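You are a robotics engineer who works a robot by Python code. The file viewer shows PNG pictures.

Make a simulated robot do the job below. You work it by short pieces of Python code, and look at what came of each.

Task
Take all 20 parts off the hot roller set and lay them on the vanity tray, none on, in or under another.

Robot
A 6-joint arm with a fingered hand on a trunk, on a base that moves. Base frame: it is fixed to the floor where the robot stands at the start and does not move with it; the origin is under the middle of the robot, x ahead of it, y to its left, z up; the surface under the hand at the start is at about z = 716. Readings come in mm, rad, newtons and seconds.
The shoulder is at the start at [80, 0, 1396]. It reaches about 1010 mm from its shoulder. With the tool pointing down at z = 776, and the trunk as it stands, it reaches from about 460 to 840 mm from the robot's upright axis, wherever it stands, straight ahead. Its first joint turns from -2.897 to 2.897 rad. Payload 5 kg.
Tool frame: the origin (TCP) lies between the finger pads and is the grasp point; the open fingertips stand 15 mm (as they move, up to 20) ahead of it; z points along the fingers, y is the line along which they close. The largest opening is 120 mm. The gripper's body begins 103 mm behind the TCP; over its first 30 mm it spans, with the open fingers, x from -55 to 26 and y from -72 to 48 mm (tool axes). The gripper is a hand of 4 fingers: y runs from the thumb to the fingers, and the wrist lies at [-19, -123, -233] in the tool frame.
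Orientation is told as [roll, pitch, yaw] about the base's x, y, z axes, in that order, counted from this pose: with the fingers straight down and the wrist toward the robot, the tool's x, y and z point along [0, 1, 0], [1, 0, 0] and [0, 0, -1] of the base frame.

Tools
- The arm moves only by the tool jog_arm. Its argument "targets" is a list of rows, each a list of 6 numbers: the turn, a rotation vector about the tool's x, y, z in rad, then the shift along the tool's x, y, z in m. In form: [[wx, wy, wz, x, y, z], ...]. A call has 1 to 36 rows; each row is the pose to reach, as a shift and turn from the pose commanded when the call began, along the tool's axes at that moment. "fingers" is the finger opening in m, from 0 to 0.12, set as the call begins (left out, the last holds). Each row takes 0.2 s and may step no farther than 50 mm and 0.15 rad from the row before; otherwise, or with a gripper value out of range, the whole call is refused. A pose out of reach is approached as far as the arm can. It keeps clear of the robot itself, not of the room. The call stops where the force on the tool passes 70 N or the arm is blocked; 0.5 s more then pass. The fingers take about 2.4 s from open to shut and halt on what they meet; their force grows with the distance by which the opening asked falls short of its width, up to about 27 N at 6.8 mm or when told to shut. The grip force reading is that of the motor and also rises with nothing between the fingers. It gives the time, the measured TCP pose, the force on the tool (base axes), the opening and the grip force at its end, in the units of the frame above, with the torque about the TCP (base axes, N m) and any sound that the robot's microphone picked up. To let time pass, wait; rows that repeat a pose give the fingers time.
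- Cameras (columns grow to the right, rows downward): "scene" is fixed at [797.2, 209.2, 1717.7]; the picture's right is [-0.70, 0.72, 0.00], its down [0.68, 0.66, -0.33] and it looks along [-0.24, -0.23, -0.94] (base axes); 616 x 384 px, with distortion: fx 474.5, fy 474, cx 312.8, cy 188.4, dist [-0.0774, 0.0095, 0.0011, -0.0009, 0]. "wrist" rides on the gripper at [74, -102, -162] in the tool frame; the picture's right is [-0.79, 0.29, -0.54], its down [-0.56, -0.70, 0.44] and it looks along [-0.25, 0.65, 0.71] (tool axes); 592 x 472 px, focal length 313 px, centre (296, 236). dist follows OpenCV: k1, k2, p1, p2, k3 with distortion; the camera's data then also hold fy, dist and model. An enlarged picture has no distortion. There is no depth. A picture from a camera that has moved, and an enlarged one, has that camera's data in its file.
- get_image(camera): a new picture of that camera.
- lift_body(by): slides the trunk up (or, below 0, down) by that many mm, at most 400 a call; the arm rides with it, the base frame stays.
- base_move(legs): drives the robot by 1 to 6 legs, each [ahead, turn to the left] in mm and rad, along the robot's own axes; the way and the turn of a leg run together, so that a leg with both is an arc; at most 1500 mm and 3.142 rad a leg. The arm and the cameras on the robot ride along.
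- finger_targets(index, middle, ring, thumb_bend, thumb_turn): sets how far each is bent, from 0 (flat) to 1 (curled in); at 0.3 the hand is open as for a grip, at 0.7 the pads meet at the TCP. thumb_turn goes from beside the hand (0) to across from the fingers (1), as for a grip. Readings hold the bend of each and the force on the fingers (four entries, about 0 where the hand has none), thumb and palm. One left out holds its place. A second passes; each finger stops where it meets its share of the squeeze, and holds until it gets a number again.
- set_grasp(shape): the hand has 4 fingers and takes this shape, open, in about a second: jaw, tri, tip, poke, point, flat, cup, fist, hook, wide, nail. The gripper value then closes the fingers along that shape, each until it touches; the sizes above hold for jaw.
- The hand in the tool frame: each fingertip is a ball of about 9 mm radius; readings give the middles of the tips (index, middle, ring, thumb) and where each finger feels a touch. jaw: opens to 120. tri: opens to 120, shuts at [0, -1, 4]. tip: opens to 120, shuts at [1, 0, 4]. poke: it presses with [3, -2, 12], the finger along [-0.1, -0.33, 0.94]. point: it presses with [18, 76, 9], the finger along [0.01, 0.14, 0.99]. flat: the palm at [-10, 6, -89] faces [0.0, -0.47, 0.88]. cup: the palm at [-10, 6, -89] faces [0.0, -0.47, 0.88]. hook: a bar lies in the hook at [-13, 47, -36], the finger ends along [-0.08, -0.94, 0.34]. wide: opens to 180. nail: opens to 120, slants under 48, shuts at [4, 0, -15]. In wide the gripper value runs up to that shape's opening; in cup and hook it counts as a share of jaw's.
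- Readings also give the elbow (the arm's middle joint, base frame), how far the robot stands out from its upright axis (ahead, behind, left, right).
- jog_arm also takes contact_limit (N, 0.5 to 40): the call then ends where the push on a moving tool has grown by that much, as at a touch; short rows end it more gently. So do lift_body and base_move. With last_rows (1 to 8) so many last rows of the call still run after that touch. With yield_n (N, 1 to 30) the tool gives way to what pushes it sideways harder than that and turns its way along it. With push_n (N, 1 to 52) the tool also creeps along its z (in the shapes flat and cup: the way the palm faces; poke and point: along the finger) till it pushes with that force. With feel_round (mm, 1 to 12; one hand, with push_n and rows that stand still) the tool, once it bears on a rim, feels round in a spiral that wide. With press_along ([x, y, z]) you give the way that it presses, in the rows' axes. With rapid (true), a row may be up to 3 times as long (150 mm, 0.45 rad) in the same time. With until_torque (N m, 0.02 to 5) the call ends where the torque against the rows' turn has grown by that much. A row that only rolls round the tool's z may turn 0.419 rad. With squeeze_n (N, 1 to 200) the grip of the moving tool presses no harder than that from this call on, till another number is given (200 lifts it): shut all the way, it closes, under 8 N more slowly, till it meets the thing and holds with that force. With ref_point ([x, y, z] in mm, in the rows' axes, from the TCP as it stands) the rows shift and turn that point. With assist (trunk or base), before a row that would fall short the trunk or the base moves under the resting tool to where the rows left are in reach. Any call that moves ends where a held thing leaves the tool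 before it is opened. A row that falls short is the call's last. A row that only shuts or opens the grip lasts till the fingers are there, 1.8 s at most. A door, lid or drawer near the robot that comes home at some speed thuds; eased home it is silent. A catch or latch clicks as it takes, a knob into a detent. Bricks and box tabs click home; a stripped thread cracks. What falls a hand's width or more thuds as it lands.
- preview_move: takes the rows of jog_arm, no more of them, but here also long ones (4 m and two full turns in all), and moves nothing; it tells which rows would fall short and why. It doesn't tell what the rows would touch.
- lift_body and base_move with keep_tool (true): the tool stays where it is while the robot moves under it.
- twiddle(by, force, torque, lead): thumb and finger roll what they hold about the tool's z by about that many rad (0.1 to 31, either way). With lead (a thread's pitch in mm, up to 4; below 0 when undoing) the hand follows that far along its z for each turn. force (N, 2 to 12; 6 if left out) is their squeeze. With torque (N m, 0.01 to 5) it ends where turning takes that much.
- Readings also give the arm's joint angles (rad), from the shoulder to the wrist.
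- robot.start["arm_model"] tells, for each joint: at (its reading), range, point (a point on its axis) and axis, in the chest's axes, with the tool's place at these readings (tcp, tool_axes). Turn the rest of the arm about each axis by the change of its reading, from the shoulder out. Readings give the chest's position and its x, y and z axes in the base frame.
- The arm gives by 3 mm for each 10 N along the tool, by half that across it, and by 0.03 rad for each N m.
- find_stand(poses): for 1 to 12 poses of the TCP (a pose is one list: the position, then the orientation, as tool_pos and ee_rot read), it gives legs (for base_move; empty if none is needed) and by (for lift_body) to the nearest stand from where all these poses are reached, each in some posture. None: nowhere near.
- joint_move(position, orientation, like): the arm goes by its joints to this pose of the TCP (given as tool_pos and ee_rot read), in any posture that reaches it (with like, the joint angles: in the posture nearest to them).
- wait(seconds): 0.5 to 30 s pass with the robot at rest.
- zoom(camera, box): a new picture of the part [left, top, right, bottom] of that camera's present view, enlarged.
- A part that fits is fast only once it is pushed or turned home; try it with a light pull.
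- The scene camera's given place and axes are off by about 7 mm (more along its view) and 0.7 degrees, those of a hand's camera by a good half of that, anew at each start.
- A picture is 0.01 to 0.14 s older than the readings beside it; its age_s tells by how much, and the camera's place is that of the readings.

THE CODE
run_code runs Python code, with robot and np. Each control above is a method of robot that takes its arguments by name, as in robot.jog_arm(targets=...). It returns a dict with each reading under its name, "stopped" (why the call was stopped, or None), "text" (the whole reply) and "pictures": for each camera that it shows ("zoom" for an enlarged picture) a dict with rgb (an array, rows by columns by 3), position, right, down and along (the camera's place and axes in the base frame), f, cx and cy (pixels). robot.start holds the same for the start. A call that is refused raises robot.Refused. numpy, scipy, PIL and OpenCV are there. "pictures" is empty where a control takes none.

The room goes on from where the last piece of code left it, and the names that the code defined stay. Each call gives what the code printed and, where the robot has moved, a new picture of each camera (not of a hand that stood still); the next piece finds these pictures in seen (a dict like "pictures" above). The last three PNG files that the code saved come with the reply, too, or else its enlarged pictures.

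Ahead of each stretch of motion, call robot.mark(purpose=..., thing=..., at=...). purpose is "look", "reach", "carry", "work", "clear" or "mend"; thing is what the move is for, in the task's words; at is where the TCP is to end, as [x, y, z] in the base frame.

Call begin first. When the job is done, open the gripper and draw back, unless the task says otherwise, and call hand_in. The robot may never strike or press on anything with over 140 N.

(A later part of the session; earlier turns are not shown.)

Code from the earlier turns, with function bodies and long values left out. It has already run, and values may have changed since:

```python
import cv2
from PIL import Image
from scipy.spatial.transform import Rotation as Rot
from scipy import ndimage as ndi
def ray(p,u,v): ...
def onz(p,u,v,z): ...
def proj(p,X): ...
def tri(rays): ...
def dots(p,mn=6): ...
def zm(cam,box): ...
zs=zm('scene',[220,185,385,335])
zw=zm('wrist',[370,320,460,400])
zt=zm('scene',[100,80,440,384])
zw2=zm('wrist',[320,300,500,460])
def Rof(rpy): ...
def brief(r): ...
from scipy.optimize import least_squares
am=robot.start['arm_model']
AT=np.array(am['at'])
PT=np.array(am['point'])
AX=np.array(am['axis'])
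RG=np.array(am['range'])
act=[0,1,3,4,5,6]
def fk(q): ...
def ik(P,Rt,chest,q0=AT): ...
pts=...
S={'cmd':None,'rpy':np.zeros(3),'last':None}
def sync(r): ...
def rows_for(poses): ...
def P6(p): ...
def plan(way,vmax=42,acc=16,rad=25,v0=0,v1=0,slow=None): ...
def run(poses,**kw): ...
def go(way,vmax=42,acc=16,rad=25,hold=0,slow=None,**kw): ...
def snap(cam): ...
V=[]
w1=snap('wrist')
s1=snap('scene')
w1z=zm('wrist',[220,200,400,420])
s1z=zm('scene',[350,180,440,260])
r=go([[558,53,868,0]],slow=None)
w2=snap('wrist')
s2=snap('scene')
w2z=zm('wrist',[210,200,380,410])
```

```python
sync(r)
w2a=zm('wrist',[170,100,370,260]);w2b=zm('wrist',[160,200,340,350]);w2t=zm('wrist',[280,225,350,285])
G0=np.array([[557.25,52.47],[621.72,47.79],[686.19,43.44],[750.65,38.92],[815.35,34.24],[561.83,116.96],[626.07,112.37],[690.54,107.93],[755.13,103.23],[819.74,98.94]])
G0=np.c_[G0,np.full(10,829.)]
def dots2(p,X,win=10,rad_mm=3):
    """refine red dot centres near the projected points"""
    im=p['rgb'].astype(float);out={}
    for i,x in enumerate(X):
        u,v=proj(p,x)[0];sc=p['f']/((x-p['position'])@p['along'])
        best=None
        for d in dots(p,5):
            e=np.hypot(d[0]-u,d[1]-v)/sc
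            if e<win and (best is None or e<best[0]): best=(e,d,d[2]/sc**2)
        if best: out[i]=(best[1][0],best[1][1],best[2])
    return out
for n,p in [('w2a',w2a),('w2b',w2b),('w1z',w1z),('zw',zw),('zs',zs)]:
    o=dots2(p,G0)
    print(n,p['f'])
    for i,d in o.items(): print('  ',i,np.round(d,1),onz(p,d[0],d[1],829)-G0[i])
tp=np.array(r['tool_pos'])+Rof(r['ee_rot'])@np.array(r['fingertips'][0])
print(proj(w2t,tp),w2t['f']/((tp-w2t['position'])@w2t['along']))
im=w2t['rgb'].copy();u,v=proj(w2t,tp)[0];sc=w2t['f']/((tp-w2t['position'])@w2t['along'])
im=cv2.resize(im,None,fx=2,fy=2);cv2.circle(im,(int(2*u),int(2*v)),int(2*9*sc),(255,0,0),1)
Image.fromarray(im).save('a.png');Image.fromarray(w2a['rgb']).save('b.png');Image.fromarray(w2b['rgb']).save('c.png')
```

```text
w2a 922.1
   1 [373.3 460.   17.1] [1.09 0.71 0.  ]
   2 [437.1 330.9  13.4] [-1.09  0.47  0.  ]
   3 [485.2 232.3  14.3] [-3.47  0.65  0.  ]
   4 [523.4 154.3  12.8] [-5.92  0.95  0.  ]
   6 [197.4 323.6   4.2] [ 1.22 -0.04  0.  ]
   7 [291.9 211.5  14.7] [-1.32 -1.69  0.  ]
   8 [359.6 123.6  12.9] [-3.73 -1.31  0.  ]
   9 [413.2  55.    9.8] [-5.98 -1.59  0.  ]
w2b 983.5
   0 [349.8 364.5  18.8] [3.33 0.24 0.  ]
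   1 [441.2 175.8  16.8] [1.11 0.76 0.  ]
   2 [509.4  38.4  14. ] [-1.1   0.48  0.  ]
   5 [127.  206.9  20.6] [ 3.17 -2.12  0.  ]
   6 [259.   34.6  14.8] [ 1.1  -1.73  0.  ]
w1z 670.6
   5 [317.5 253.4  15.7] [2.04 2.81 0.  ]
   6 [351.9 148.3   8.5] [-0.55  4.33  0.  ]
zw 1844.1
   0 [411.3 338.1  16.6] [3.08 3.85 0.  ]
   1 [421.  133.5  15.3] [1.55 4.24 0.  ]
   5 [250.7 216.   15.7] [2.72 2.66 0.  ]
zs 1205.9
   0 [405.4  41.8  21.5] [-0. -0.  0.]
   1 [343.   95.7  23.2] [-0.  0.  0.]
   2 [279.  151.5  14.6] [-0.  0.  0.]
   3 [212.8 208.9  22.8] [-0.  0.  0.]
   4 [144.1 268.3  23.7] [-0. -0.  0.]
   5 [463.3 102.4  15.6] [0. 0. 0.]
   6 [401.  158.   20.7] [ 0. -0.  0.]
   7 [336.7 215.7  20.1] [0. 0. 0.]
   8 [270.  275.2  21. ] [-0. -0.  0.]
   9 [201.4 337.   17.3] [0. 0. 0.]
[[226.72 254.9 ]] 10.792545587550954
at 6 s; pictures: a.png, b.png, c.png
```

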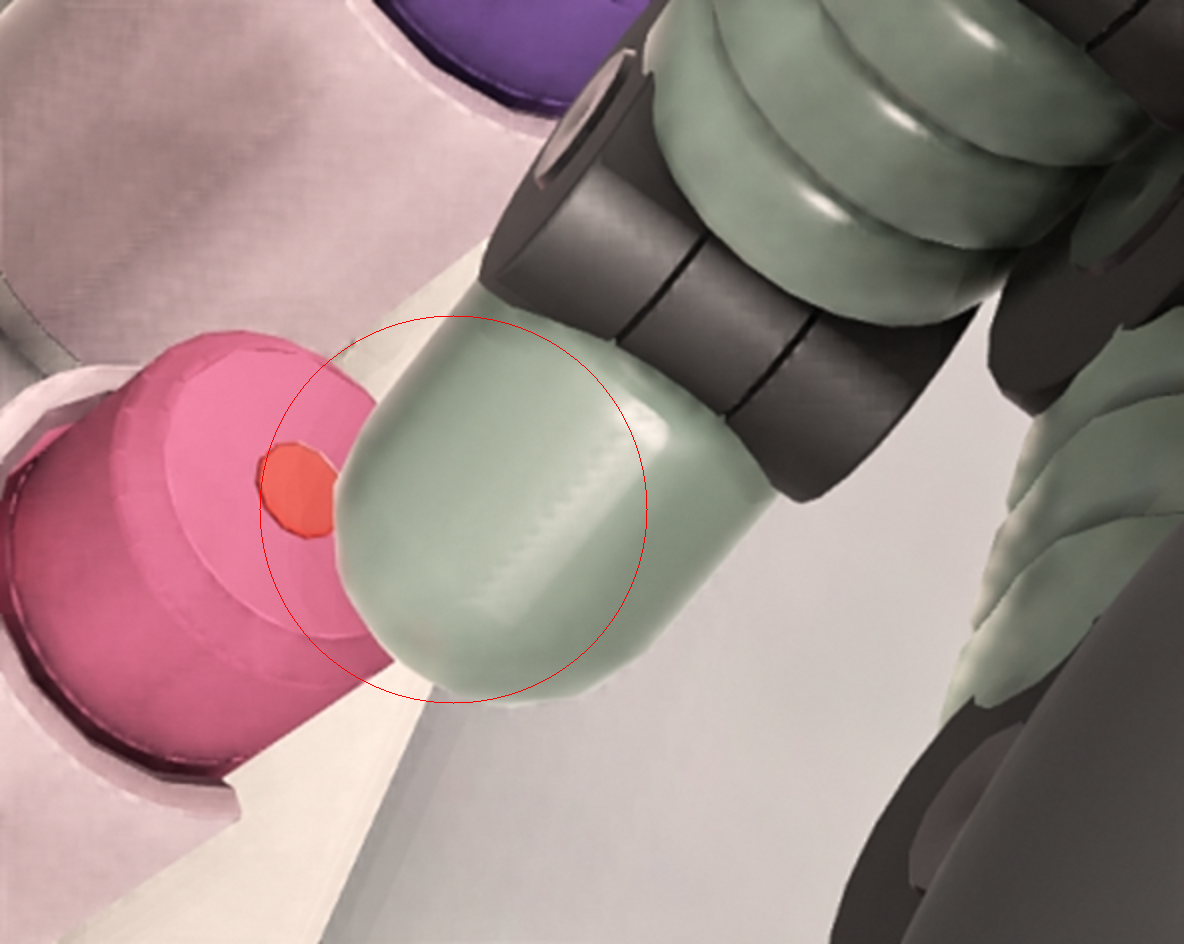

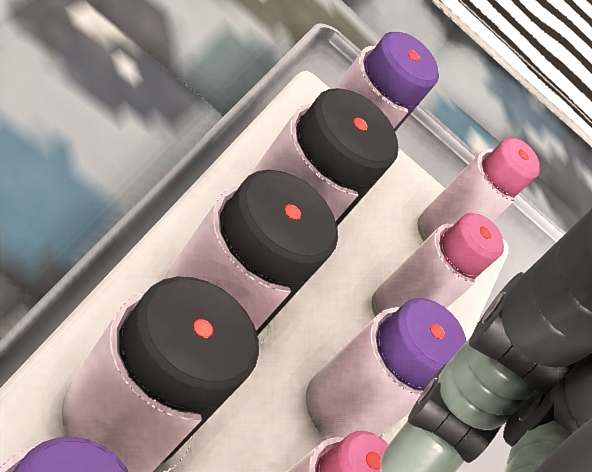

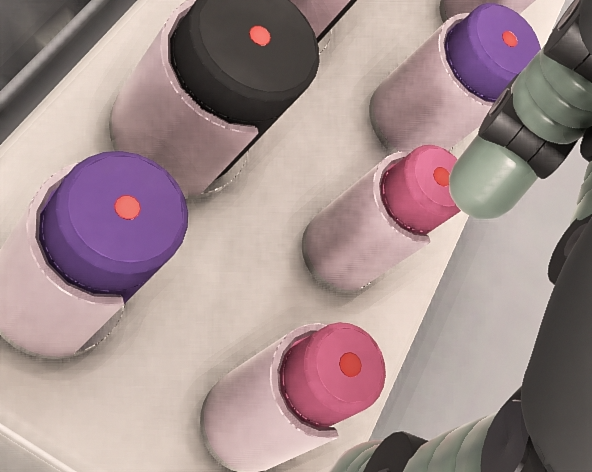

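```python
def corr(p,e):
    """camera p with mount error e (rotvec in camera axes, shift in camera axes)"""
    M=np.stack([p['right'],p['down'],p['along']],1).astype(float)
    U,_,Vt=np.linalg.svd(M);M=U@Vt
    M2=M@Rot.from_rotvec(e[:3]).as_matrix()
    q=dict(p);q['right'],q['down'],q['along']=M2.T;q['position']=np.array(p['position'])+M@e[3:]
    return q
OBS=[]
for cam,p,skip in [('w',w2a,[1,6]),('w',w2b,[1]),('w',w1z,[6]),('w',zw,[]),('s',zs,[])]:
    for i,d in dots2(p,G0).items():
        if i not in skip: OBS.append((cam,p,i,np.array(d[:2])))
TIPS=[(w2t,tp,np.array([260.,260.]))]
def grid(g):
    u=np.array([np.cos(g[3]),np.sin(g[3]),0]);v=np.array([-u[1],u[0],0])
    return np.array([g[:3]+u*g[4]*(i%5)+v*g[5]*(i//5) for i in range(10)])
def res(x):
    ew,es,g=x[:6],x[6:12],x[12:18];X=grid(g);out=[]
    for cam,p,i,uv in OBS:
        q=corr(p,ew if cam=='w' else es);sc=p['f']/((X[i]-q['position'])@q['along'])
        out+=list((proj(q,X[i])[0]-uv)/sc/0.3)
    for p,t,uv in TIPS:
        q=corr(p,ew);sc=p['f']/((t-q['position'])@q['along']);out+=list((proj(q,t)[0]-uv)/sc/0.7)
    out+=list(ew[:3]/0.005)+list(ew[3:]/2.5)+list(es[:3]/0.009)+list(es[3:]/np.array([5,5,8]))
    return np.array(out)
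x0=np.r_[np.zeros(12),557,52,829,-0.07,64.7,64.7]
sol=least_squares(res,x0,x_scale=np.r_[[.01]*3,[3]*3,[.01]*3,[5]*3,3,3,3,.01,1,1]);EW,ES,GG=sol.x[:6],sol.x[6:12],sol.x[12:]
C=np.linalg.inv(sol.jac.T@sol.jac)
np.set_printoptions(precision=3)
print(EW,ES,GG,np.sqrt(np.diag(C))[12:],np.sqrt(np.mean(sol.fun**2)));G=grid(GG);print(G);print(sol.fun.round(1))
def circ(im,p,c,r,col,k=1,a0=0,a1=360):
    a=np.radians(np.linspace(a0,a1,60));X=np.array(c)+np.c_[r*np.cos(a),r*np.sin(a),0*a]
    uv=(proj(p,X)+0.5)*k-0.5
    cv2.polylines(im,[np.round(uv*16).astype(np.int32)],False,col,1,cv2.LINE_AA,4)
RAD=np.array([11,11,15,11,11,15,19,19,19,15.])
def big(p,k=2): return cv2.resize(p['rgb'],None,fx=k,fy=k,interpolation=cv2.INTER_CUBIC)
q=corr(w2b,EW);im=big(w2b)
for i in range(10):
    circ(im,q,G[i]-[0,0,3],RAD[i],(0,255,0),2);circ(im,q,G[i]-[0,0,15],RAD[i]+3,(0,255,255),2);circ(im,q,G[i]-[0,0,63],RAD[i]+3,(0,0,255),2)
Image.fromarray(im).save('a.png')
```

```text
[ 0.002 -0.006  0.002 -1.512 -0.023 -1.16 ] [-0.004 -0.002 -0.002 -2.501  4.356  3.806] [563.803  52.831 819.807  -0.068  64.881  64.949] [1.633 1.052 1.959 0.002 0.235 0.232] 0.5854794340712567
[[563.803  52.831 819.807]
 [628.534  48.429 819.807]
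 [693.266  44.027 819.807]
 [757.998  39.625 819.807]
 [822.73   35.223 819.807]
 [568.209 117.63  819.807]
 [632.941 113.228 819.807]
 [697.673 108.826 819.807]
 [762.405 104.424 819.807]
 [827.137 100.022 819.807]]
[-0.2 -0.1  0.3 -0.4  0.5 -0.4 -0.1  0.3  0.1  0.5 -0.3  0.3 -0.3 -0.6 -0.2 -0.1 -0.7 -0.1 -0.3  0.5  2.4  0.1 -0.   1.   0.8 -0.8 -1.9 -0.3 -0.
 -0.5  0.2  0.1 -0.2 -0.2 -0.2 -0.1  0.8 -0.2  0.2 -0.3 -0.3  0.5 -0.6  0.4  0.1  0.6  0.  -0.3 -0.2 -0.1  0.4 -1.3  0.3 -0.6 -0.  -0.5 -0.4 -0.2
 -0.2 -0.5  0.9  0.5]
at 6 s; pictures: a.png
```

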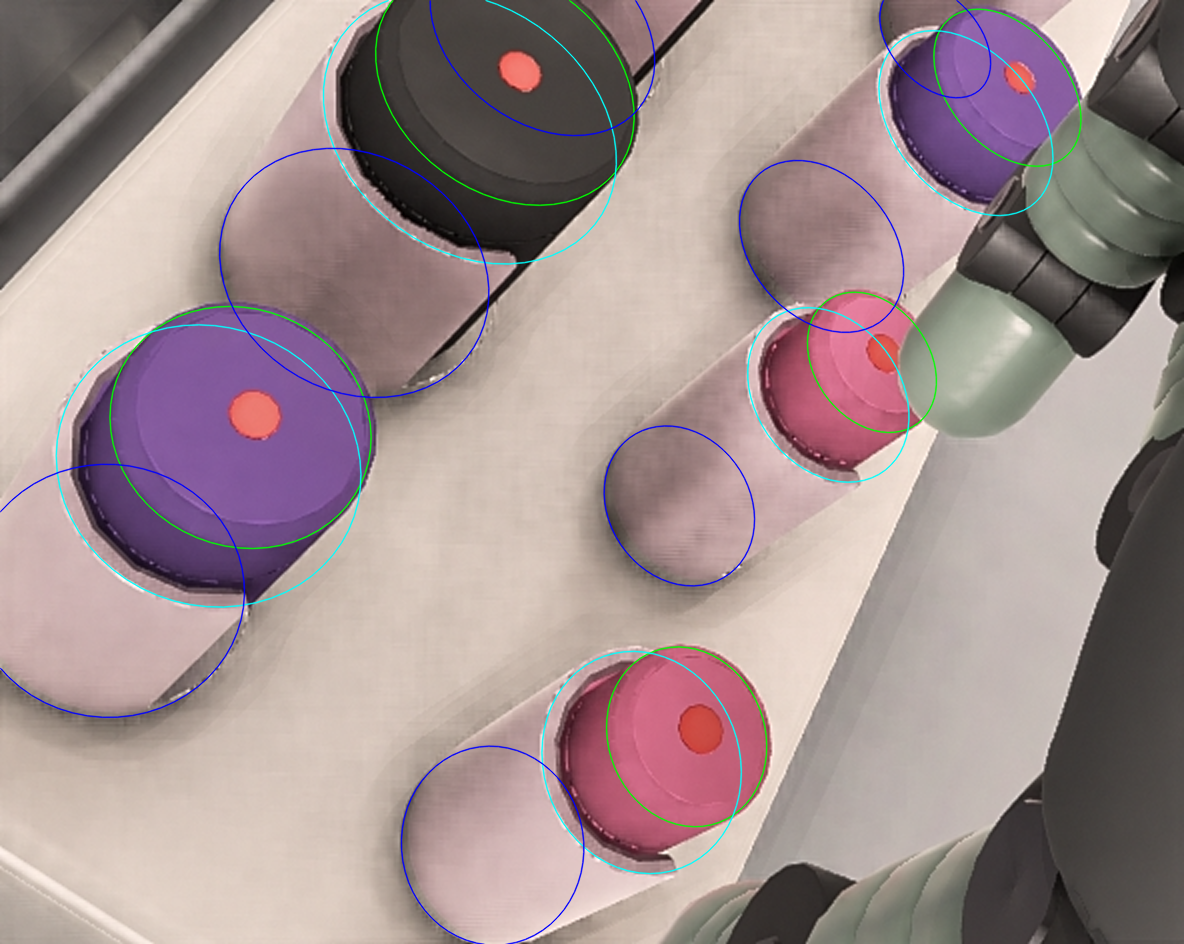

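```python
def ang(i,uv,p,z):
    X=onz(p,uv[0],uv[1],z)-G[i];return np.degrees(np.arctan2(X[1],X[0])-GG[3]).round(1),np.hypot(*X[:2]).round(1)
q=corr(w2b,EW)
print(ang(0,(676/2,868/2),q,804.8),ang(1,(860/2,482/2),q,804.8),ang(5,(246/2,604/2),q,804.8),ang(6,(517/2,262/2),q,804.8))
qs=corr(s1z,ES)
print('scene',ang(0,(22/2,226/2),qs,804.8),ang(5,(213/2,450/2),qs,804.8))
# tray corner from three views
qa=corr(w1,EW);qb=corr(zw2,EW);qc=corr(zs,ES)
print('tray corner',tri([ray(qb,40,385),ray(qc,602,79)]),tri([ray(qb,40,385),ray(qc,602,79),ray(qa,173,441)]))
print('base corner', tri([ray(qb,314,329),ray(qc,402,9)]))
for uv in [(348,24),(492,172),(260,384),(120,202)]:
    print('tray',onz(corr(zt,ES),*uv,724))
za=zm('scene',[225,255,305,335]);qs=corr(za,ES);im=big(za)
for i in range(10):
    circ(im,qs,G[i]-[0,0,15],RAD[i]+5,(0,0,255),2,-4-30,-4+210)
Image.fromarray(im).save('a.png')
```

```text
(np.float64(-132.9), np.float64(13.9)) (np.float64(-133.2), np.float64(14.3)) (np.float64(-133.8), np.float64(18.0)) (np.float64(-132.8), np.float64(21.9))
scene (np.float64(-42.3), np.float64(14.2)) (np.float64(-42.6), np.float64(18.8))
tray corner (array([441.847, 176.352, 718.858]), [np.float64(2.752206105160538), np.float64(2.752206105160515)]) (array([441.608, 174.573, 718.344]), [np.float64(1.6344430314740088), np.float64(4.149036616502918), np.float64(2.900785017320807)])
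base corner (array([527.462,  19.624, 755.607]), [np.float64(0.4347064354462608), np.float64(0.43470643544634924)])
tray [ 416.477 -207.837  724.   ]
tray [448.485 178.533 724.   ]
tray [962.923 141.508 724.   ]
tray [ 935.977 -244.404  724.   ]
at 6 s; pictures: a.png
```

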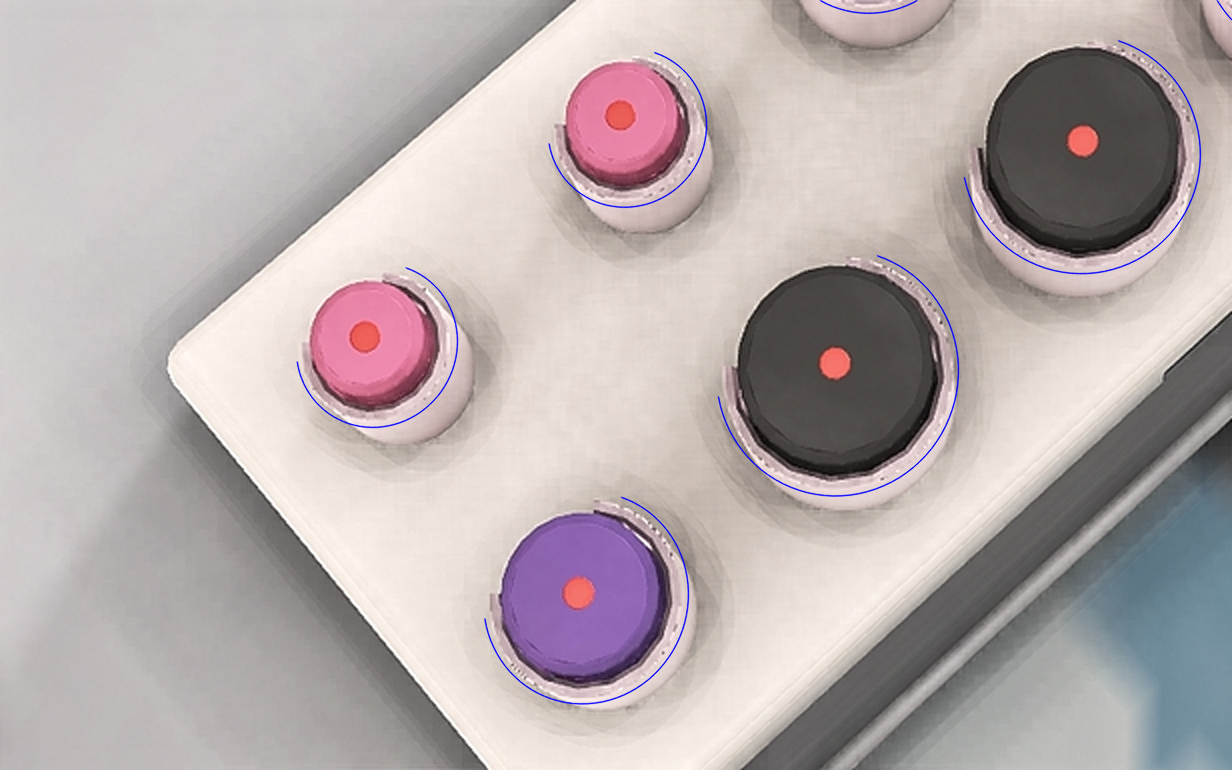

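```python
r=go([[564.3,52.8,845,0],[564.3,52.8,818,0]],vmax=20,acc=8,fingers=0.044);brief(r);print(r['fingertips']);sync(r)
w3=zm('wrist',[200,150,400,380]);w3a=zm('wrist',[170,100,370,260]);w3b=zm('wrist',[160,200,340,350]);w3t=zm('wrist',[255,255,345,345])
q=corr(w3t,EW);im=big(w3t)
for k in (0,3):
    t=np.array(r['tool_pos'])+Rof(r['ee_rot'])@np.array(r['fingertips'][k]);u,v=proj(q,t)[0];sc=q['f']/((t-q['position'])@q['along'])
    cv2.circle(im,(int(2*u),int(2*v)),int(2*9*sc),(255,0,0),1)
circ(im,q,G[0]-[0,0,3],RAD[0],(0,255,0),2);circ(im,q,G[0]-[0,0,15],RAD[0]+3,(0,255,255),2)
Image.fromarray(im).save('a.png')
```

```text
t 7.9 stop None pos [563.5, 52.0, 817.7] rot [0.001, -0.001, -0.001] F [-0.9, 0.3, 2.4] w 43.0 g 0.0 ff [2.8, 0.0, 0.1, 0.1, 0.0, 0.0]
[[-0.6, 29.7, 5.4], [-11.4, -3.6, -54.8], [-33.6, -7.8, -66.1], [-0.6, -32.1, 3.5]]
at 8 s; pictures: scene, wrist, a.png
```

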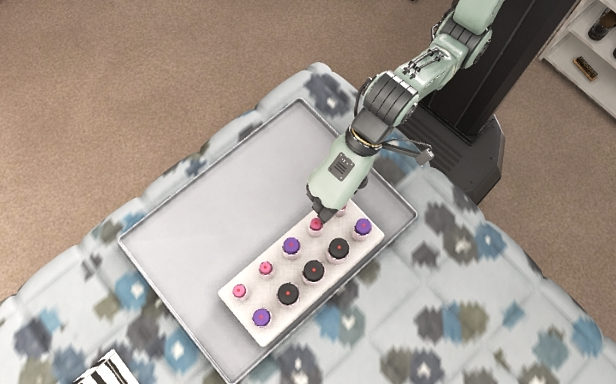

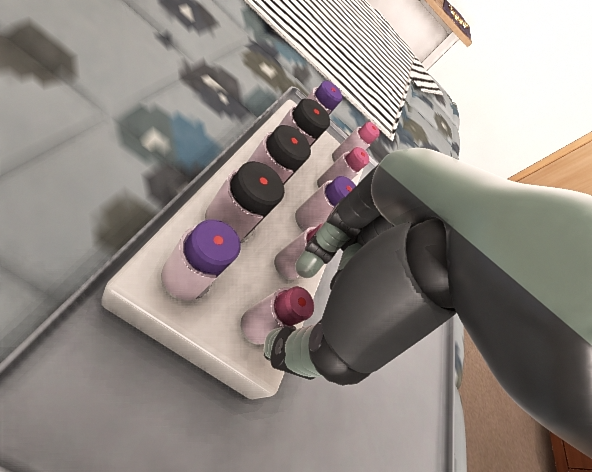

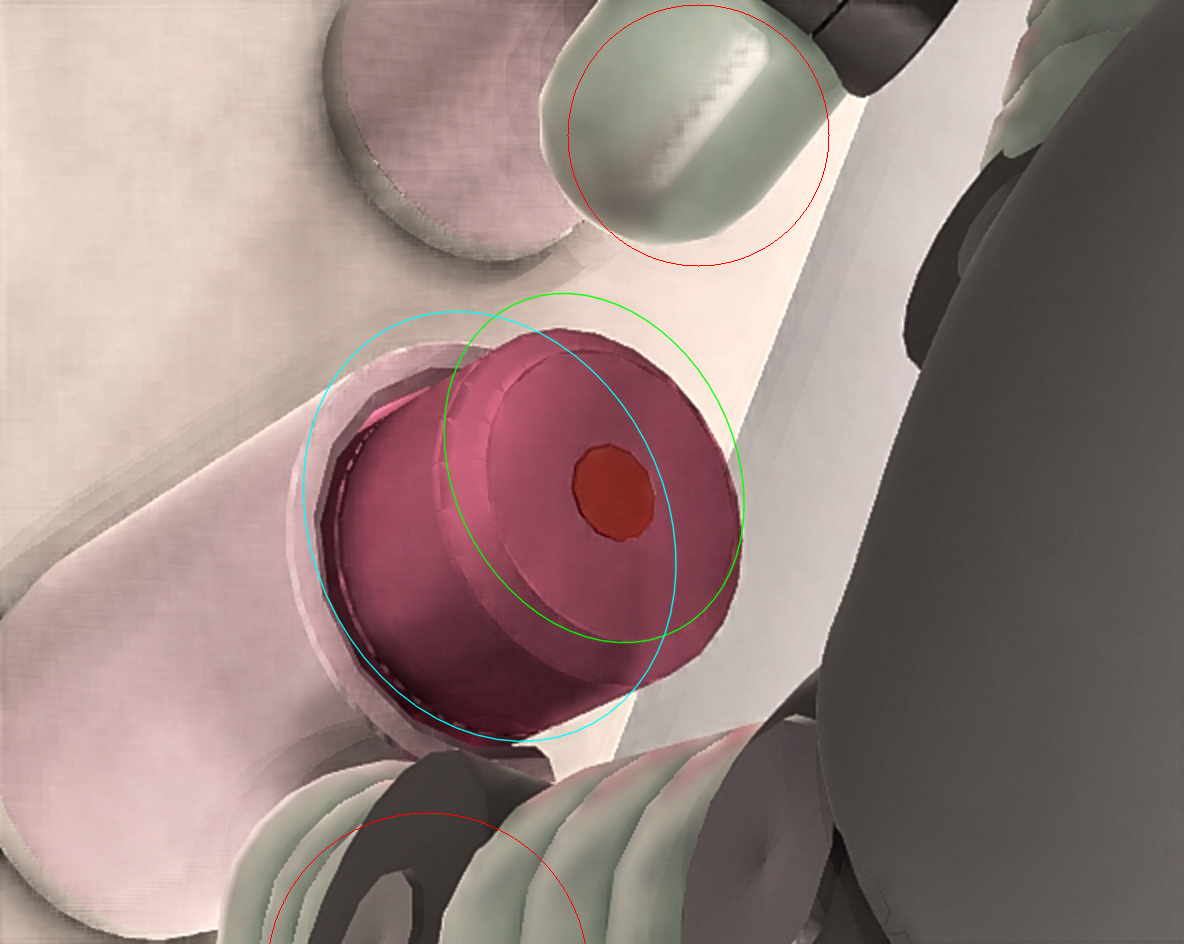

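```python
print(r['text'])
sz=zm('scene',[285,185,375,255])
Image.fromarray(big(sz)).save('a.png');Image.fromarray(big(w3)).save('b.png')
```

```text
time_s: 7.9
tool_pos: [563.5, 52.0, 817.7]
ee_rot: [0.001, -0.001, -0.001]
contact_force: [-0.9, 0.3, 2.4]
moment: [0.0, -0.08, 0.01]
gripper_width: 43.0
gripper_force: 0.0
shape: tip
bend: [0.55, 0.93, 0.95, 0.55, 1.0]
finger forces: [2.8, 0.0, 0.1, 0.1, 0.0, 0.0]
fingertips: [[-0.6, 29.7, 5.4], [-11.4, -3.6, -54.8], [-33.6, -7.8, -66.1], [-0.6, -32.1, 3.5]]
touch: [[-2.0, 44.8, -13.5], -, -, -]
joint angles: [-0.093, 0.049, 0.0, 2.112, -0.056, -1.517, 0.075]
elbow: [138.1, 1.4, 893.5]
joints allow a turn about the tool's z of: [1.222, -1.396]
trunk travel left (down, up): [-575.0, 265.0]
robot x, y, heading: [-0.7, -0.6, -0.004]
stands out: [624.0, 296.0, 338.0, 338.0]
chest position: [0.5, 0.5, 1297.4]
chest axes: [[1.0, 0.0001, 0.0003], [-0.0001, 1.0, -0.0001], [-0.0003, 0.0001, 1.0]]
at 8 s; pictures: a.png, b.png
```

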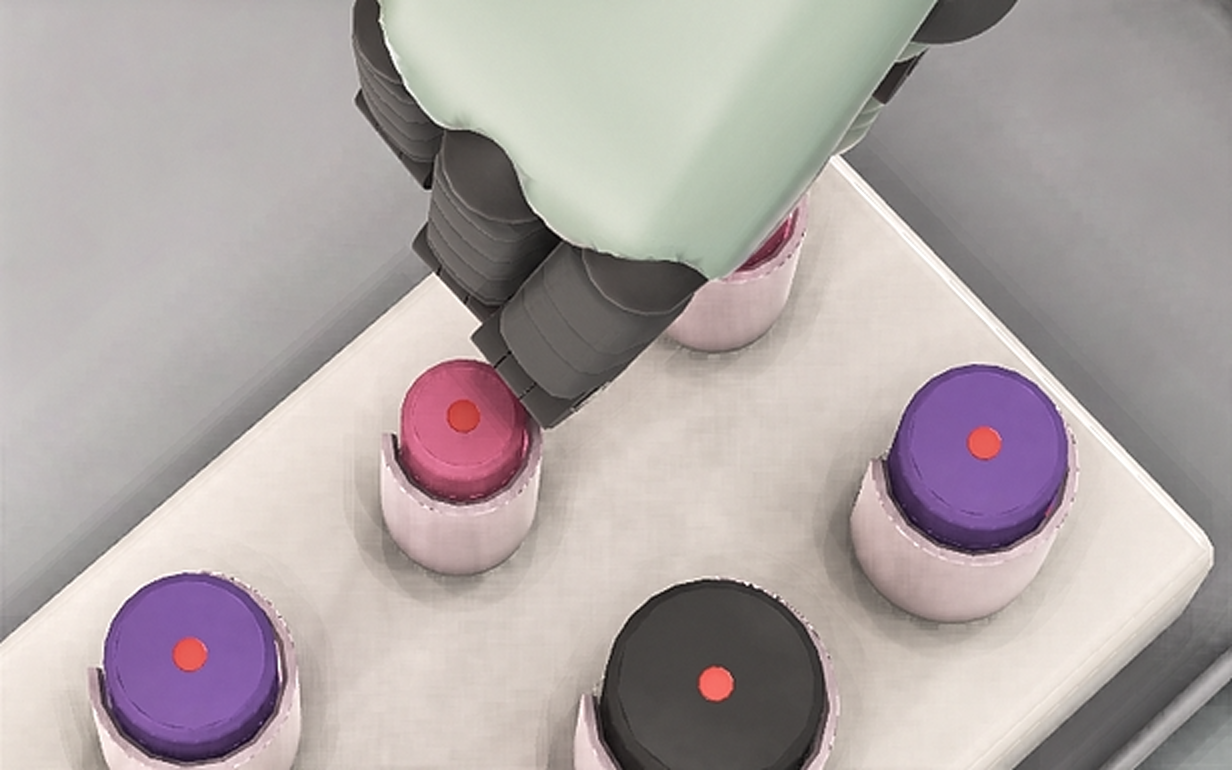

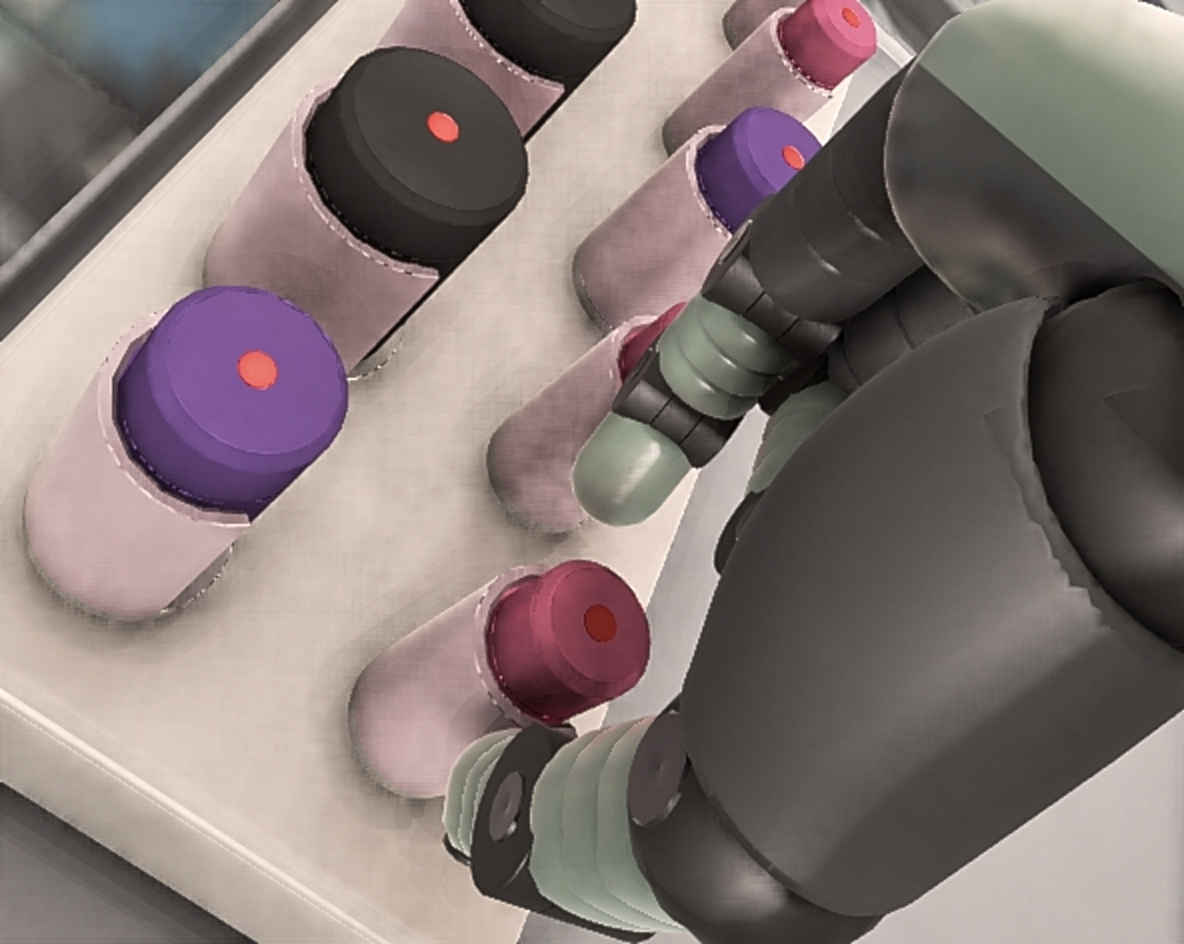

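```python
def dots(p,mn=6):
    im=p['rgb'].astype(float);R_,G_,B_=im[...,0],im[...,1],im[...,2]
    m=(R_>110)&(R_>1.75*G_)&((B_-G_)/(R_-G_+1)<0.11)&(R_-G_>70)
    m=ndi.binary_fill_holes(ndi.binary_opening(m))
    l,n=ndi.label(m);out=[]
    for i in range(1,n+1):
        ys,xs=np.nonzero(l==i)
        if len(xs)>=mn: out.append((xs.mean(),ys.mean(),len(xs)))
    return out
for n,p,e in [('w3a',w3a,EW),('w3b',w3b,EW),('w3t',w3t,EW),('w2b',w2b,EW),('w1z',w1z,EW),('zw',zw,EW),('sz',sz,ES),('s1z',s1z,ES),('zs',zs,ES)]:
    q=corr(p,e);o=dots2(q,G)
    print(n,p['f'],p['position'],p['along'],p['right'])
    for i,d in o.items(): print('  ',i,np.round(d,1),onz(q,d[0],d[1],G[0,2])-G[i])
```

```text
code14:4: RuntimeWarning: divide by zero encountered in divide
  m=(R_>110)&(R_>1.75*G_)&((B_-G_)/(R_-G_+1)<0.11)&(R_-G_>70)
code14:4: RuntimeWarning: invalid value encountered in divide
  m=(R_>110)&(R_>1.75*G_)&((B_-G_)/(R_-G_+1)<0.11)&(R_-G_>70)
w3a 922.1 [461.2 126.  977.8] [ 0.653 -0.253 -0.714] [ 0.287 -0.79   0.542]
   2 [528.7 260.6  12.8] [-4.404 -0.224  0.   ]
   3 [570.1 159.6  12.9] [-5.559 -0.103  0.   ]
   5 [143.7 412.8  21.5] [-2.639 -0.62   0.   ]
   6 [276.5 238.6  19.6] [-3.202 -0.636  0.   ]
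   7 [367.2 120.3  16.7] [-3.969 -0.786  0.   ]
   8 [432.7  34.5  12.9] [-4.993 -0.823  0.   ]
w3b 983.5 [461.2 126.  977.8] [ 0.653 -0.253 -0.714] [ 0.287 -0.79   0.542]
   0 [460.1 320.8  21.2] [-3.012 -0.343  0.   ]
   5 [196.5 125.8  21.9] [-2.646 -0.637  0.   ]
w3t 1639.2 [461.2 126.  977.8] [ 0.653 -0.253 -0.714] [ 0.287 -0.79   0.542]
   0 [307.3 246.4  21.5] [-3.033 -0.353  0.   ]
w2b 983.5 [ 458.2  126.1 1029.8] [ 0.653 -0.251 -0.715] [ 0.289 -0.79   0.541]
   0 [350.1 364.2  25.3] [-0.    -0.193  0.   ]
   1 [441.4 176.   19.8] [-0.042  0.077  0.   ]
   2 [509.2  38.4  14.7] [-0.036 -0.021  0.   ]
   5 [127.  206.9  22.9] [ 0.104 -0.186  0.   ]
   6 [259.3  35.1  22.9] [ 0.168 -0.129  0.   ]
w1z 670.6 [ 420.4  253.7 1060.2] [ 0.652 -0.25  -0.716] [ 0.289 -0.79   0.54 ]
   5 [317.6 253.5  17. ] [-0.429  0.743  0.   ]
   6 [351.9 148.   10.7] [-1.248  2.343  0.   ]
zw 1844.1 [ 325.1  488.  1168.6] [ 0.654 -0.252 -0.714] [ 0.289 -0.788  0.543]
   0 [410.9 338.   19.4] [0.275 0.123 0.   ]
   1 [420.8 133.2  17.5] [-0.393  0.447  0.   ]
   5 [250.7 216.   16.4] [ 0.299 -0.78   0.   ]
sz 2599.4 [ 797.2  209.2 1717.7] [-0.235 -0.229 -0.945] [-0.697  0.717  0.   ]
   1 [231.5 207.5  26.5] [0.444 0.049 0.   ]
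   2 [ 94.3 326.9  22.5] [-0.046  0.147  0.   ]
   5 [491.7 221.1  22. ] [0.052 0.163 0.   ]
   6 [357.3 341.4  27.9] [-0.091  0.15   0.   ]
s1z 2263.7 [ 797.2  209.2 1717.7] [-0.235 -0.229 -0.945] [-0.697  0.717  0.   ]
   0 [ 47.  103.2  25.6] [0.126 0.22  0.   ]
   5 [155.9 216.6  21.1] [-0.011  0.116  0.   ]
   6 [ 38.9 321.4  28.3] [-0.188  0.128  0.   ]
zs 1205.9 [ 797.2  209.2 1717.7] [-0.235 -0.229 -0.945] [-0.697  0.717  0.   ]
   0 [405.1  41.9  23.4] [0.261 0.005 0.   ]
   1 [343.   95.8  23.9] [ 0.076 -0.017  0.   ]
   2 [278.9 151.5  15.3] [0.035 0.021 0.   ]
   3 [212.7 208.9  23.6] [ 0.024 -0.016  0.   ]
   4 [144.1 268.3  23.9] [ 0.217 -0.123  0.   ]
   5 [463.3 102.3  15.1] [0.036 0.041 0.   ]
   6 [401.1 158.3  26.5] [-0.064  0.152  0.   ]
   7 [336.5 215.6  29. ] [-0.185 -0.095  0.   ]
   8 [270.  275.6  29.1] [0.108 0.091 0.   ]
   9 [201.4 337.2  16.4] [0.133 0.126 0.   ]
at 8 s; pictures: none, as the robot has not moved
```

```python
VIEWS=[]  # each: list of (picture, {i:uv}) sharing one arm pose
def addview(cam,pics,skip=()):
    L=[]
    for p in pics:
        q=corr(p,EW if cam=='w' else ES)
        L+=[(p,i,np.array(d[:2])) for i,d in dots2(q,G).items() if i not in skip]
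    VIEWS.append((cam,L))
addview('w',[zw]);addview('w',[w1z],[6]);addview('w',[w2a,w2b],[1]);addview('w',[w3a,w3b],[1]);addview('s',[zs,s1z])
TIPS=[(w2t,tp,np.array([260.,260.]),2),(w3t,np.array(r['tool_pos'])+Rof(r['ee_rot'])@np.array(r['fingertips'][0]),np.array([332.,60.]),3)]
def res(x,extra=None):
    ew,es,g=x[:6],x[6:12],x[12:18];X=grid(g);out=[];nv=x[18:].reshape(-1,6)
    for k,(cam,L) in enumerate(VIEWS):
        for p,i,uv in L:
            q=corr(p,ew+nv[k] if cam=='w' else es);sc=p['f']/((X[i]-q['position'])@q['along'])
            out+=list((proj(q,X[i])[0]-uv)/sc/0.2)
    for p,t,uv,k in TIPS:
        q=corr(p,ew+nv[k]);sc=p['f']/((t-q['position'])@q['along']);out+=list((proj(q,t)[0]-uv)/sc/1.0)
    out+=list(ew[:3]/0.005)+list(ew[3:]/2.5)+list(es[:3]/0.009)+list(es[3:]/np.array([5,5,8]))
    out+=list((nv[:,:3]/0.0015).ravel())+list((nv[:,3:]/0.8).ravel())
    if extra: out+=extra(x)
    return np.array(out)
def fit(extra=None):
    x0=np.r_[EW,ES,GG,np.zeros(6*len(VIEWS))]
    s=least_squares(res,x0,x_scale='jac',args=(extra,))
    C=np.linalg.inv(s.jac.T@s.jac)
    print('ew',s.x[:6],'es',s.x[6:12],'\ng',s.x[12:18],'sd',np.sqrt(np.diag(C))[12:18],'chi2',(s.fun**2).sum().round(1));print(s.x[18:].reshape(-1,6))
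    return s
s_free=fit()
s_829=fit(lambda x:[(x[14]-829)/0.1])
def totool(X,r): return Rof(r['ee_rot']).T@(X-np.array(r['tool_pos']))
q=corr(w3,s_free.x[:6]+s_free.x[18:].reshape(-1,6)[3])
for n,uv,xo in [('DIP',(635,385),9.5),('PIP',(725,255),10),('tip',(622,478),0),('thumbIP',(507,805),9.5),('thumbMP',(657,768),11)]:
    o,d=ray(q,uv[0]/2,uv[1]/2);o=totool(o,r);d=Rof(r['ee_rot']).T@d
    print(n,o+d*(xo-o[0])/d[0])
```

```text
ew [ 0.    -0.001  0.002 -1.532  0.337 -2.004] es [ 0.001  0.     0.002 -2.982  5.587 11.074] 
g [561.114  52.141 822.13   -0.072  64.287  64.38 ] sd [1.654 1.113 2.061 0.003 0.284 0.288] chi2 29.8
[[-0.    -0.001  0.001 -0.711  0.009  0.032]
 [-0.001  0.001 -0.     0.528  0.59  -0.196]
 [-0.001 -0.     0.    -0.496  0.61  -0.077]
 [ 0.002  0.    -0.001  0.522 -1.174  0.036]
 [ 0.     0.     0.     0.     0.     0.   ]]
ew [ 0.     0.     0.003 -1.258 -0.455 -8.646] es [ 0.002  0.004  0.002 -0.332  3.278 11.101] 
g [556.429  54.885 828.984  -0.073  63.878  63.943] sd [0.87  0.75  0.1   0.003 0.256 0.257] chi2 40.9
[[-0.    -0.     0.001 -0.31   0.11   0.153]
 [-0.001  0.001 -0.     0.681  0.687 -0.234]
 [-0.001 -0.001  0.    -0.835  0.533 -0.357]
 [ 0.002  0.    -0.001  0.336 -1.376 -0.447]
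 [ 0.     0.     0.     0.     0.     0.   ]]
DIP [ 9.5   39.523 -7.535]
PIP [ 10.     58.969 -26.257]
tip [ 0.    31.924  5.944]
thumbIP [  9.5   -39.235 -14.417]
thumbMP [ 11.    -43.338 -50.688]
at 8 s; pictures: none, as the robot has not moved
```

```python
TOUCH=np.array(r['tool_pos'])+Rof(r['ee_rot'])@np.array([-2.0,44.8,-13.5]);print(TOUCH)
SW=np.array([2.5,2.5,7.]);SS=np.array([5,5,12.])
def res(x,extra=None):
    ew,es,g=x[:6],x[6:12],x[12:18];X=grid(g);out=[];nv=x[18:].reshape(-1,6)
    for k,(cam,L) in enumerate(VIEWS):
        for p,i,uv in L:
            q=corr(p,ew+nv[k] if cam=='w' else es);sc=p['f']/((X[i]-q['position'])@q['along'])
            out+=list((proj(q,X[i])[0]-uv)/sc/0.2)
    for p,t,uv,k in TIPS:
        q=corr(p,ew+nv[k]);sc=p['f']/((t-q['position'])@q['along']);out+=list((proj(q,t)[0]-uv)/sc/1.0)
    out+=list(ew[:3]/0.005)+list(ew[3:]/SW)+list(es[:3]/0.009)+list(es[3:]/SS)
    out+=list((nv[:,:3]/0.0015).ravel())+list((nv[:,3:]/0.8).ravel())
    if extra: out+=extra(x)
    return np.array(out)
def ex1(x):
    X=grid(x[12:18])[1];d=TOUCH-X
    return [(np.hypot(d[0],d[1])-10)/1.5,(d[2]+1.5)/1.5]
s=fit(ex1)
ew=s.x[:6]+s.x[18:].reshape(-1,6)[3];q=corr(w3,ew)
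for n,uv,xo in [('DIP',(635,385),9.5),('PIP',(725,255),10),('tip',(622,478),0),('thumbIP',(507,805),9.5),('thumbMP',(657,768),11)]:
    o,d=ray(q,uv[0]/2,uv[1]/2);o=totool(o,r);d=Rof(r['ee_rot']).T@d
    print(n,o+d*(xo-o[0])/d[0])
print(grid(s.x[12:18]))
qb=corr(zw2,s.x[:6]);qc=corr(zs,s.x[6:12])
print('tray corner',tri([ray(qb,40,385),ray(qc,602,79)]))
p0=robot.start['pictures']['wrist'];q=corr(p0,s.x[:6]);q2=corr(p0,s_free.x[:6]);k=6
im=big(p0,k)
for qq,col in((q,(255,0,0)),(q2,(0,0,255))):
  for j in range(4):
    t=np.array(robot.start['tool_pos'])+Rof(robot.start['ee_rot'])@np.array(robot.start['fingertips'][j]);u,v=proj(qq,t)[0];sc=qq['f']/((t-qq['position'])@qq['along'])
    cv2.circle(im,(int(k*(u+.5)),int(k*(v+.5))),int(k*9*sc),col,1)
Image.fromarray(np.hstack([im[190*k:280*k,290*k:380*k],im[360*k:450*k,220*k:310*k]])).save('a.png')
```

```text
[608.284  49.942 831.243]
ew [  0.     -0.001   0.003  -1.728  -0.687 -14.006] es [0.003 0.005 0.001 1.247 2.067 5.641] 
g [553.651  56.29  831.617  -0.072  64.111  64.181] sd [1.096 0.905 1.211 0.003 0.292 0.292] chi2 29.2
[[-0.    -0.001  0.001 -0.53   0.054  0.094]
 [-0.001  0.001 -0.     0.574  0.607 -0.204]
 [-0.001 -0.     0.    -0.656  0.554 -0.046]
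 [ 0.002  0.    -0.001  0.435 -1.286 -0.028]
 [ 0.     0.     0.     0.     0.     0.   ]]
DIP [ 9.5   40.791 -7.483]
PIP [ 10.     61.431 -27.265]
tip [ 0.    31.756  5.566]
thumbIP [  9.5   -42.587 -14.715]
thumbMP [ 11.    -46.864 -52.983]
[[553.651  56.29  831.617]
 [617.595  51.666 831.617]
 [681.54   47.041 831.617]
 [745.484  42.416 831.617]
 [809.428  37.792 831.617]
 [558.281 120.304 831.617]
 [622.225 115.679 831.617]
 [686.169 111.055 831.617]
 [750.114 106.43  831.617]
 [814.058 101.805 831.617]]
tray corner (array([432.623, 179.017, 731.627]), [np.float64(2.409603539321167), np.float64(2.4096035393211195)])
at 8 s; pictures: a.png
```

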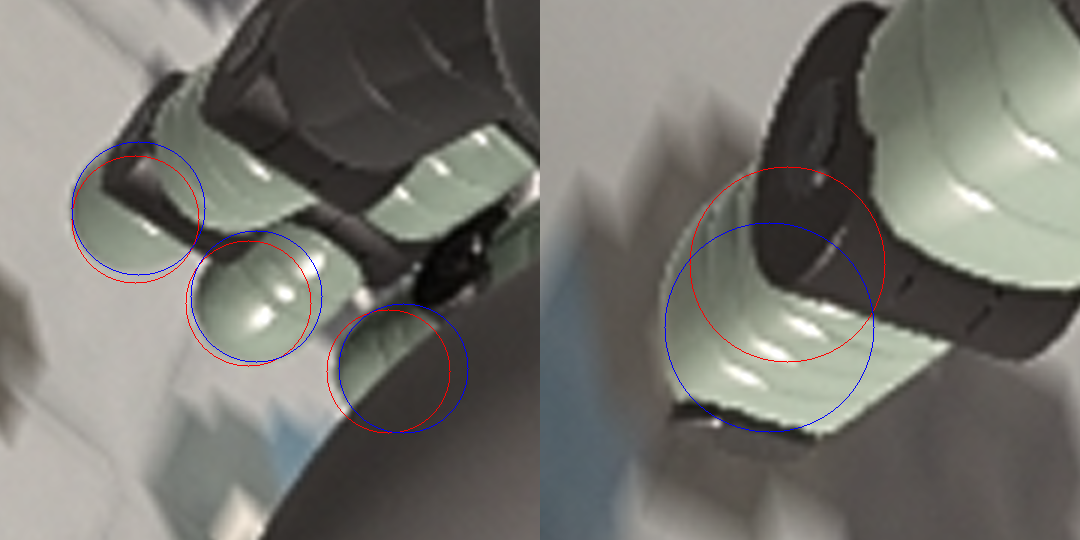

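```python
s=fit(lambda x:[(x[14]-824)/0.3])
EW,ES,GG=s.x[:6],s.x[6:12],s.x[12:18];G=grid(GG);print(G)
S['cmd']=np.array([563.9,52.3,817.9])
r=go([[G[0,0]+0.8,G[0,1],822.5,0]],vmax=10,acc=6);brief(r);print(r['fingertips'])
r=go([S['cmd']],fingers=0.0,squeeze_n=6);print(r['text'])
w4t=zm('wrist',[255,255,345,345])
q=corr(w4t,EW);im=big(w4t)
for k in (0,3):
    t=np.array(r['tool_pos'])+Rof(r['ee_rot'])@np.array(r['fingertips'][k]);u,v=proj(q,t)[0];sc=q['f']/((t-q['position'])@q['along']);print(t)
    cv2.circle(im,(int(2*u),int(2*v)),int(2*9*sc),(255,0,0),1)
circ(im,q,G[0]-[0,0,3],RAD[0],(0,255,0),2);circ(im,q,G[0]-[0,0,15],RAD[0]+3,(0,255,255),2)
Image.fromarray(im).save('a.png')
```

```text
ew [ 0.    -0.001  0.002 -1.625  0.208 -4.539] es [ 0.001  0.001  0.002 -2.026  4.815 10.35 ] 
g [559.475  53.02  824.015  -0.072  64.23   64.324] sd [0.935 0.764 0.299 0.003 0.292 0.292] chi2 27.2
[[-0.    -0.001  0.001 -0.663  0.021  0.062]
 [-0.001  0.001 -0.     0.538  0.591 -0.197]
 [-0.001 -0.     0.    -0.538  0.602 -0.006]
 [ 0.002  0.    -0.001  0.496 -1.193  0.081]
 [ 0.     0.     0.     0.     0.     0.   ]]
[[559.475  53.02  824.015]
 [623.539  48.407 824.015]
 [687.603  43.794 824.015]
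 [751.668  39.181 824.015]
 [815.732  34.568 824.015]
 [564.095 117.177 824.015]
 [628.159 112.564 824.015]
 [692.223 107.951 824.015]
 [756.287 103.338 824.015]
 [820.352  98.725 824.015]]
t 8.6 stop None pos [559.9, 53.1, 821.4] rot [0.001, -0.001, -0.001] F [-0.9, 0.5, -0.5] w 44.1 g 0.0 ff [0.0, 0.0, 0.0, 0.0, 0.0, 0.0]
[[-0.3, 30.9, 5.0], [-11.4, -3.6, -54.8], [-33.6, -7.8, -66.1], [-0.6, -32.1, 3.5]]
time_s: 10.3
tool_pos: [559.7, 52.9, 821.8]
ee_rot: [0.001, 0.0, -0.001]
contact_force: [-0.5, -1.7, 1.2]
mean force: [-0.22, -0.09, 0.34]
moment: [0.01, 0.0, -0.01]
gripper_width: 21.7
gripper_force: 4.8
shape: tip
bend: [0.65, 0.95, 0.98, 0.62, 1.0]
finger forces: [2.9, 0.0, 0.0, 0.1, 4.4, 0.1]
fingertips: [[2.0, 16.3, 4.4], [-11.0, -5.2, -59.7], [-32.8, -8.4, -70.1], [0.4, -21.1, 3.2]]
touch: [[1.6, 11.1, 7.6], -, -, [0.8, -15.2, 5.3]]
joint angles: [-0.094, 0.047, 0.0, 2.131, -0.058, -1.536, 0.079]
elbow: [140.2, 7.5, 892.9]
joints allow a turn about the tool's z of: [1.222, -1.396]
trunk travel left (down, up): [-575.0, 265.0]
robot x, y, heading: [-0.7, -0.6, -0.004]
stands out: [612.0, 296.0, 338.0, 338.0]
chest position: [0.6, 0.3, 1297.4]
chest axes: [[1.0, 0.0, 0.0002], [0.0, 1.0, 0.0001], [-0.0002, -0.0001, 1.0]]
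[576.002  54.888 817.402]
[538.6    53.324 818.6  ]
at 10 s; pictures: scene, wrist, a.png
```

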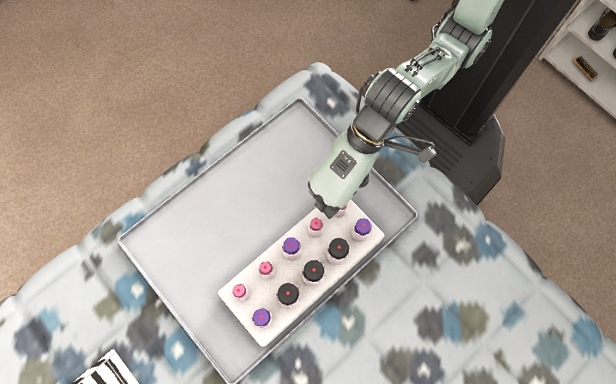

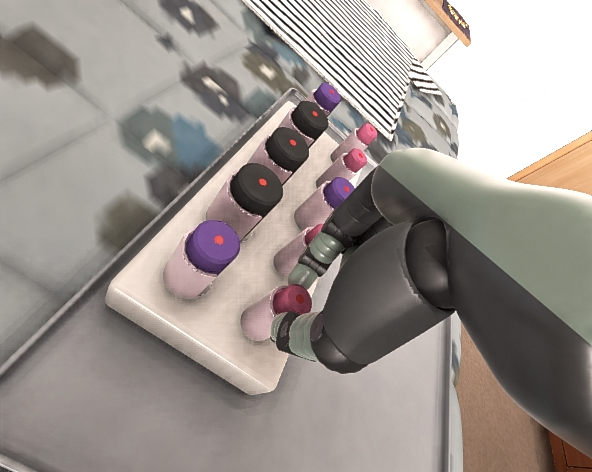

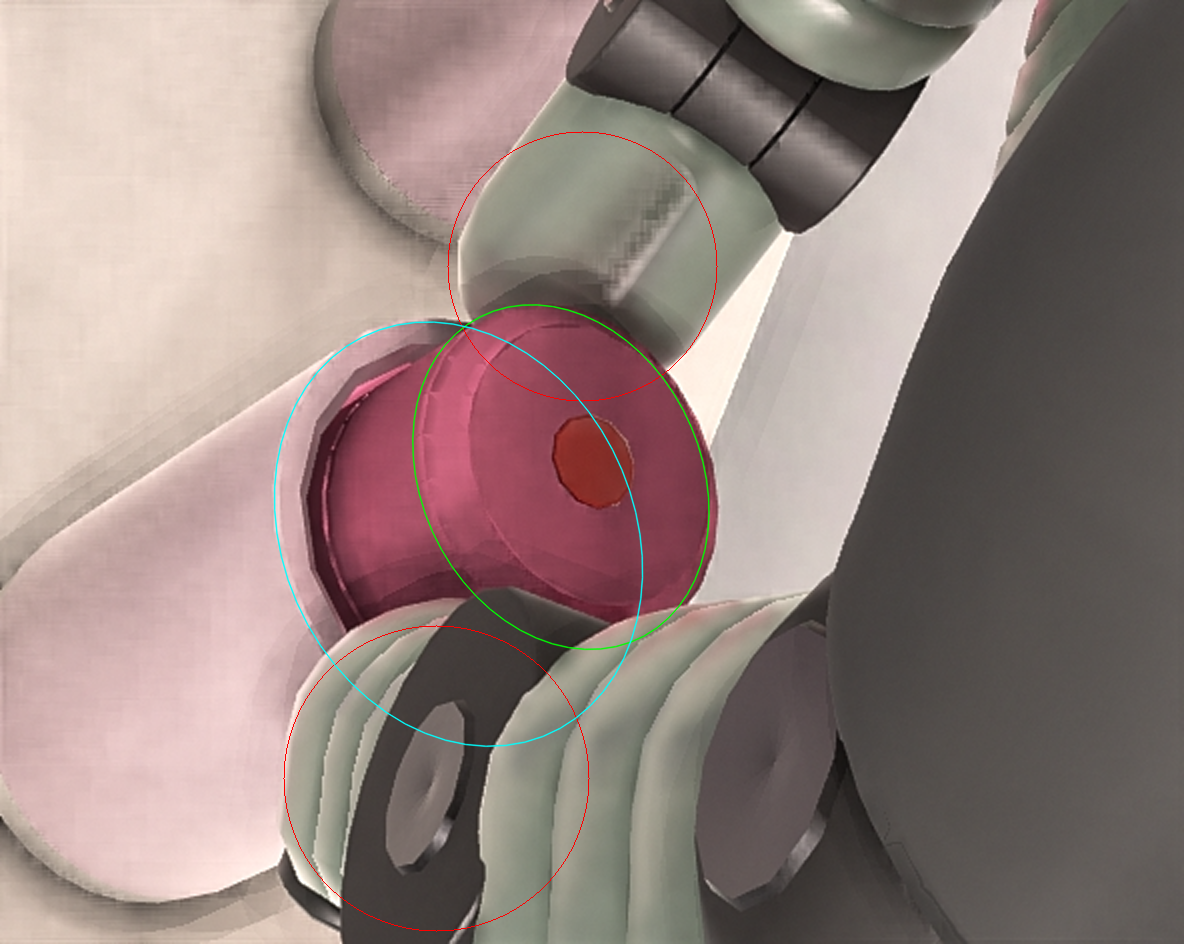

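```python
robot.mark(purpose='carry',thing='pink roller',at=[480,-170,780])
r=go([S['cmd']+[0,0,72]],vmax=14,acc=5);print(r['text'])
w5=zm('wrist',[170,230,370,420]);s5=zm('scene',[300,150,400,240])
Image.fromarray(big(w5)).save('a.png');Image.fromarray(big(s5)).save('b.png')
```

```text
time_s: 12.3
tool_pos: [561.2, 54.7, 893.5]
ee_rot: [0.001, -0.001, -0.001]
contact_force: [-0.3, -0.7, -0.7]
moment: [0.03, -0.01, 0.02]
gripper_width: 20.6
gripper_force: 6.3
shape: tip
bend: [0.65, 1.0, 1.0, 0.63, 1.0]
finger forces: [5.2, 0.0, 0.1, 0.1, 5.0, 0.0]
fingertips: [[2.0, 16.3, 4.4], [-11.0, -3.1, -68.3], [-33.2, -5.5, -76.8], [-0.2, -20.5, 3.6]]
touch: [[2.5, 9.7, 5.1], -, -, [0.5, -12.6, 4.5]]
joint angles: [-0.094, 0.155, 0.0, 2.246, -0.058, -1.758, 0.065]
elbow: [179.3, 11.5, 902.1]
joints allow a turn about the tool's z of: [0.873, -1.047]
trunk travel left (down, up): [-575.0, 265.0]
robot x, y, heading: [-0.7, -0.6, -0.004]
stands out: [613.0, 296.0, 338.0, 338.0]
chest position: [1.0, 0.4, 1297.4]
chest axes: [[1.0, 0.0, -0.0001], [0.0, 1.0, 0.0], [0.0001, 0.0, 1.0]]
at 12 s; pictures: scene, wrist, a.png, b.png
```

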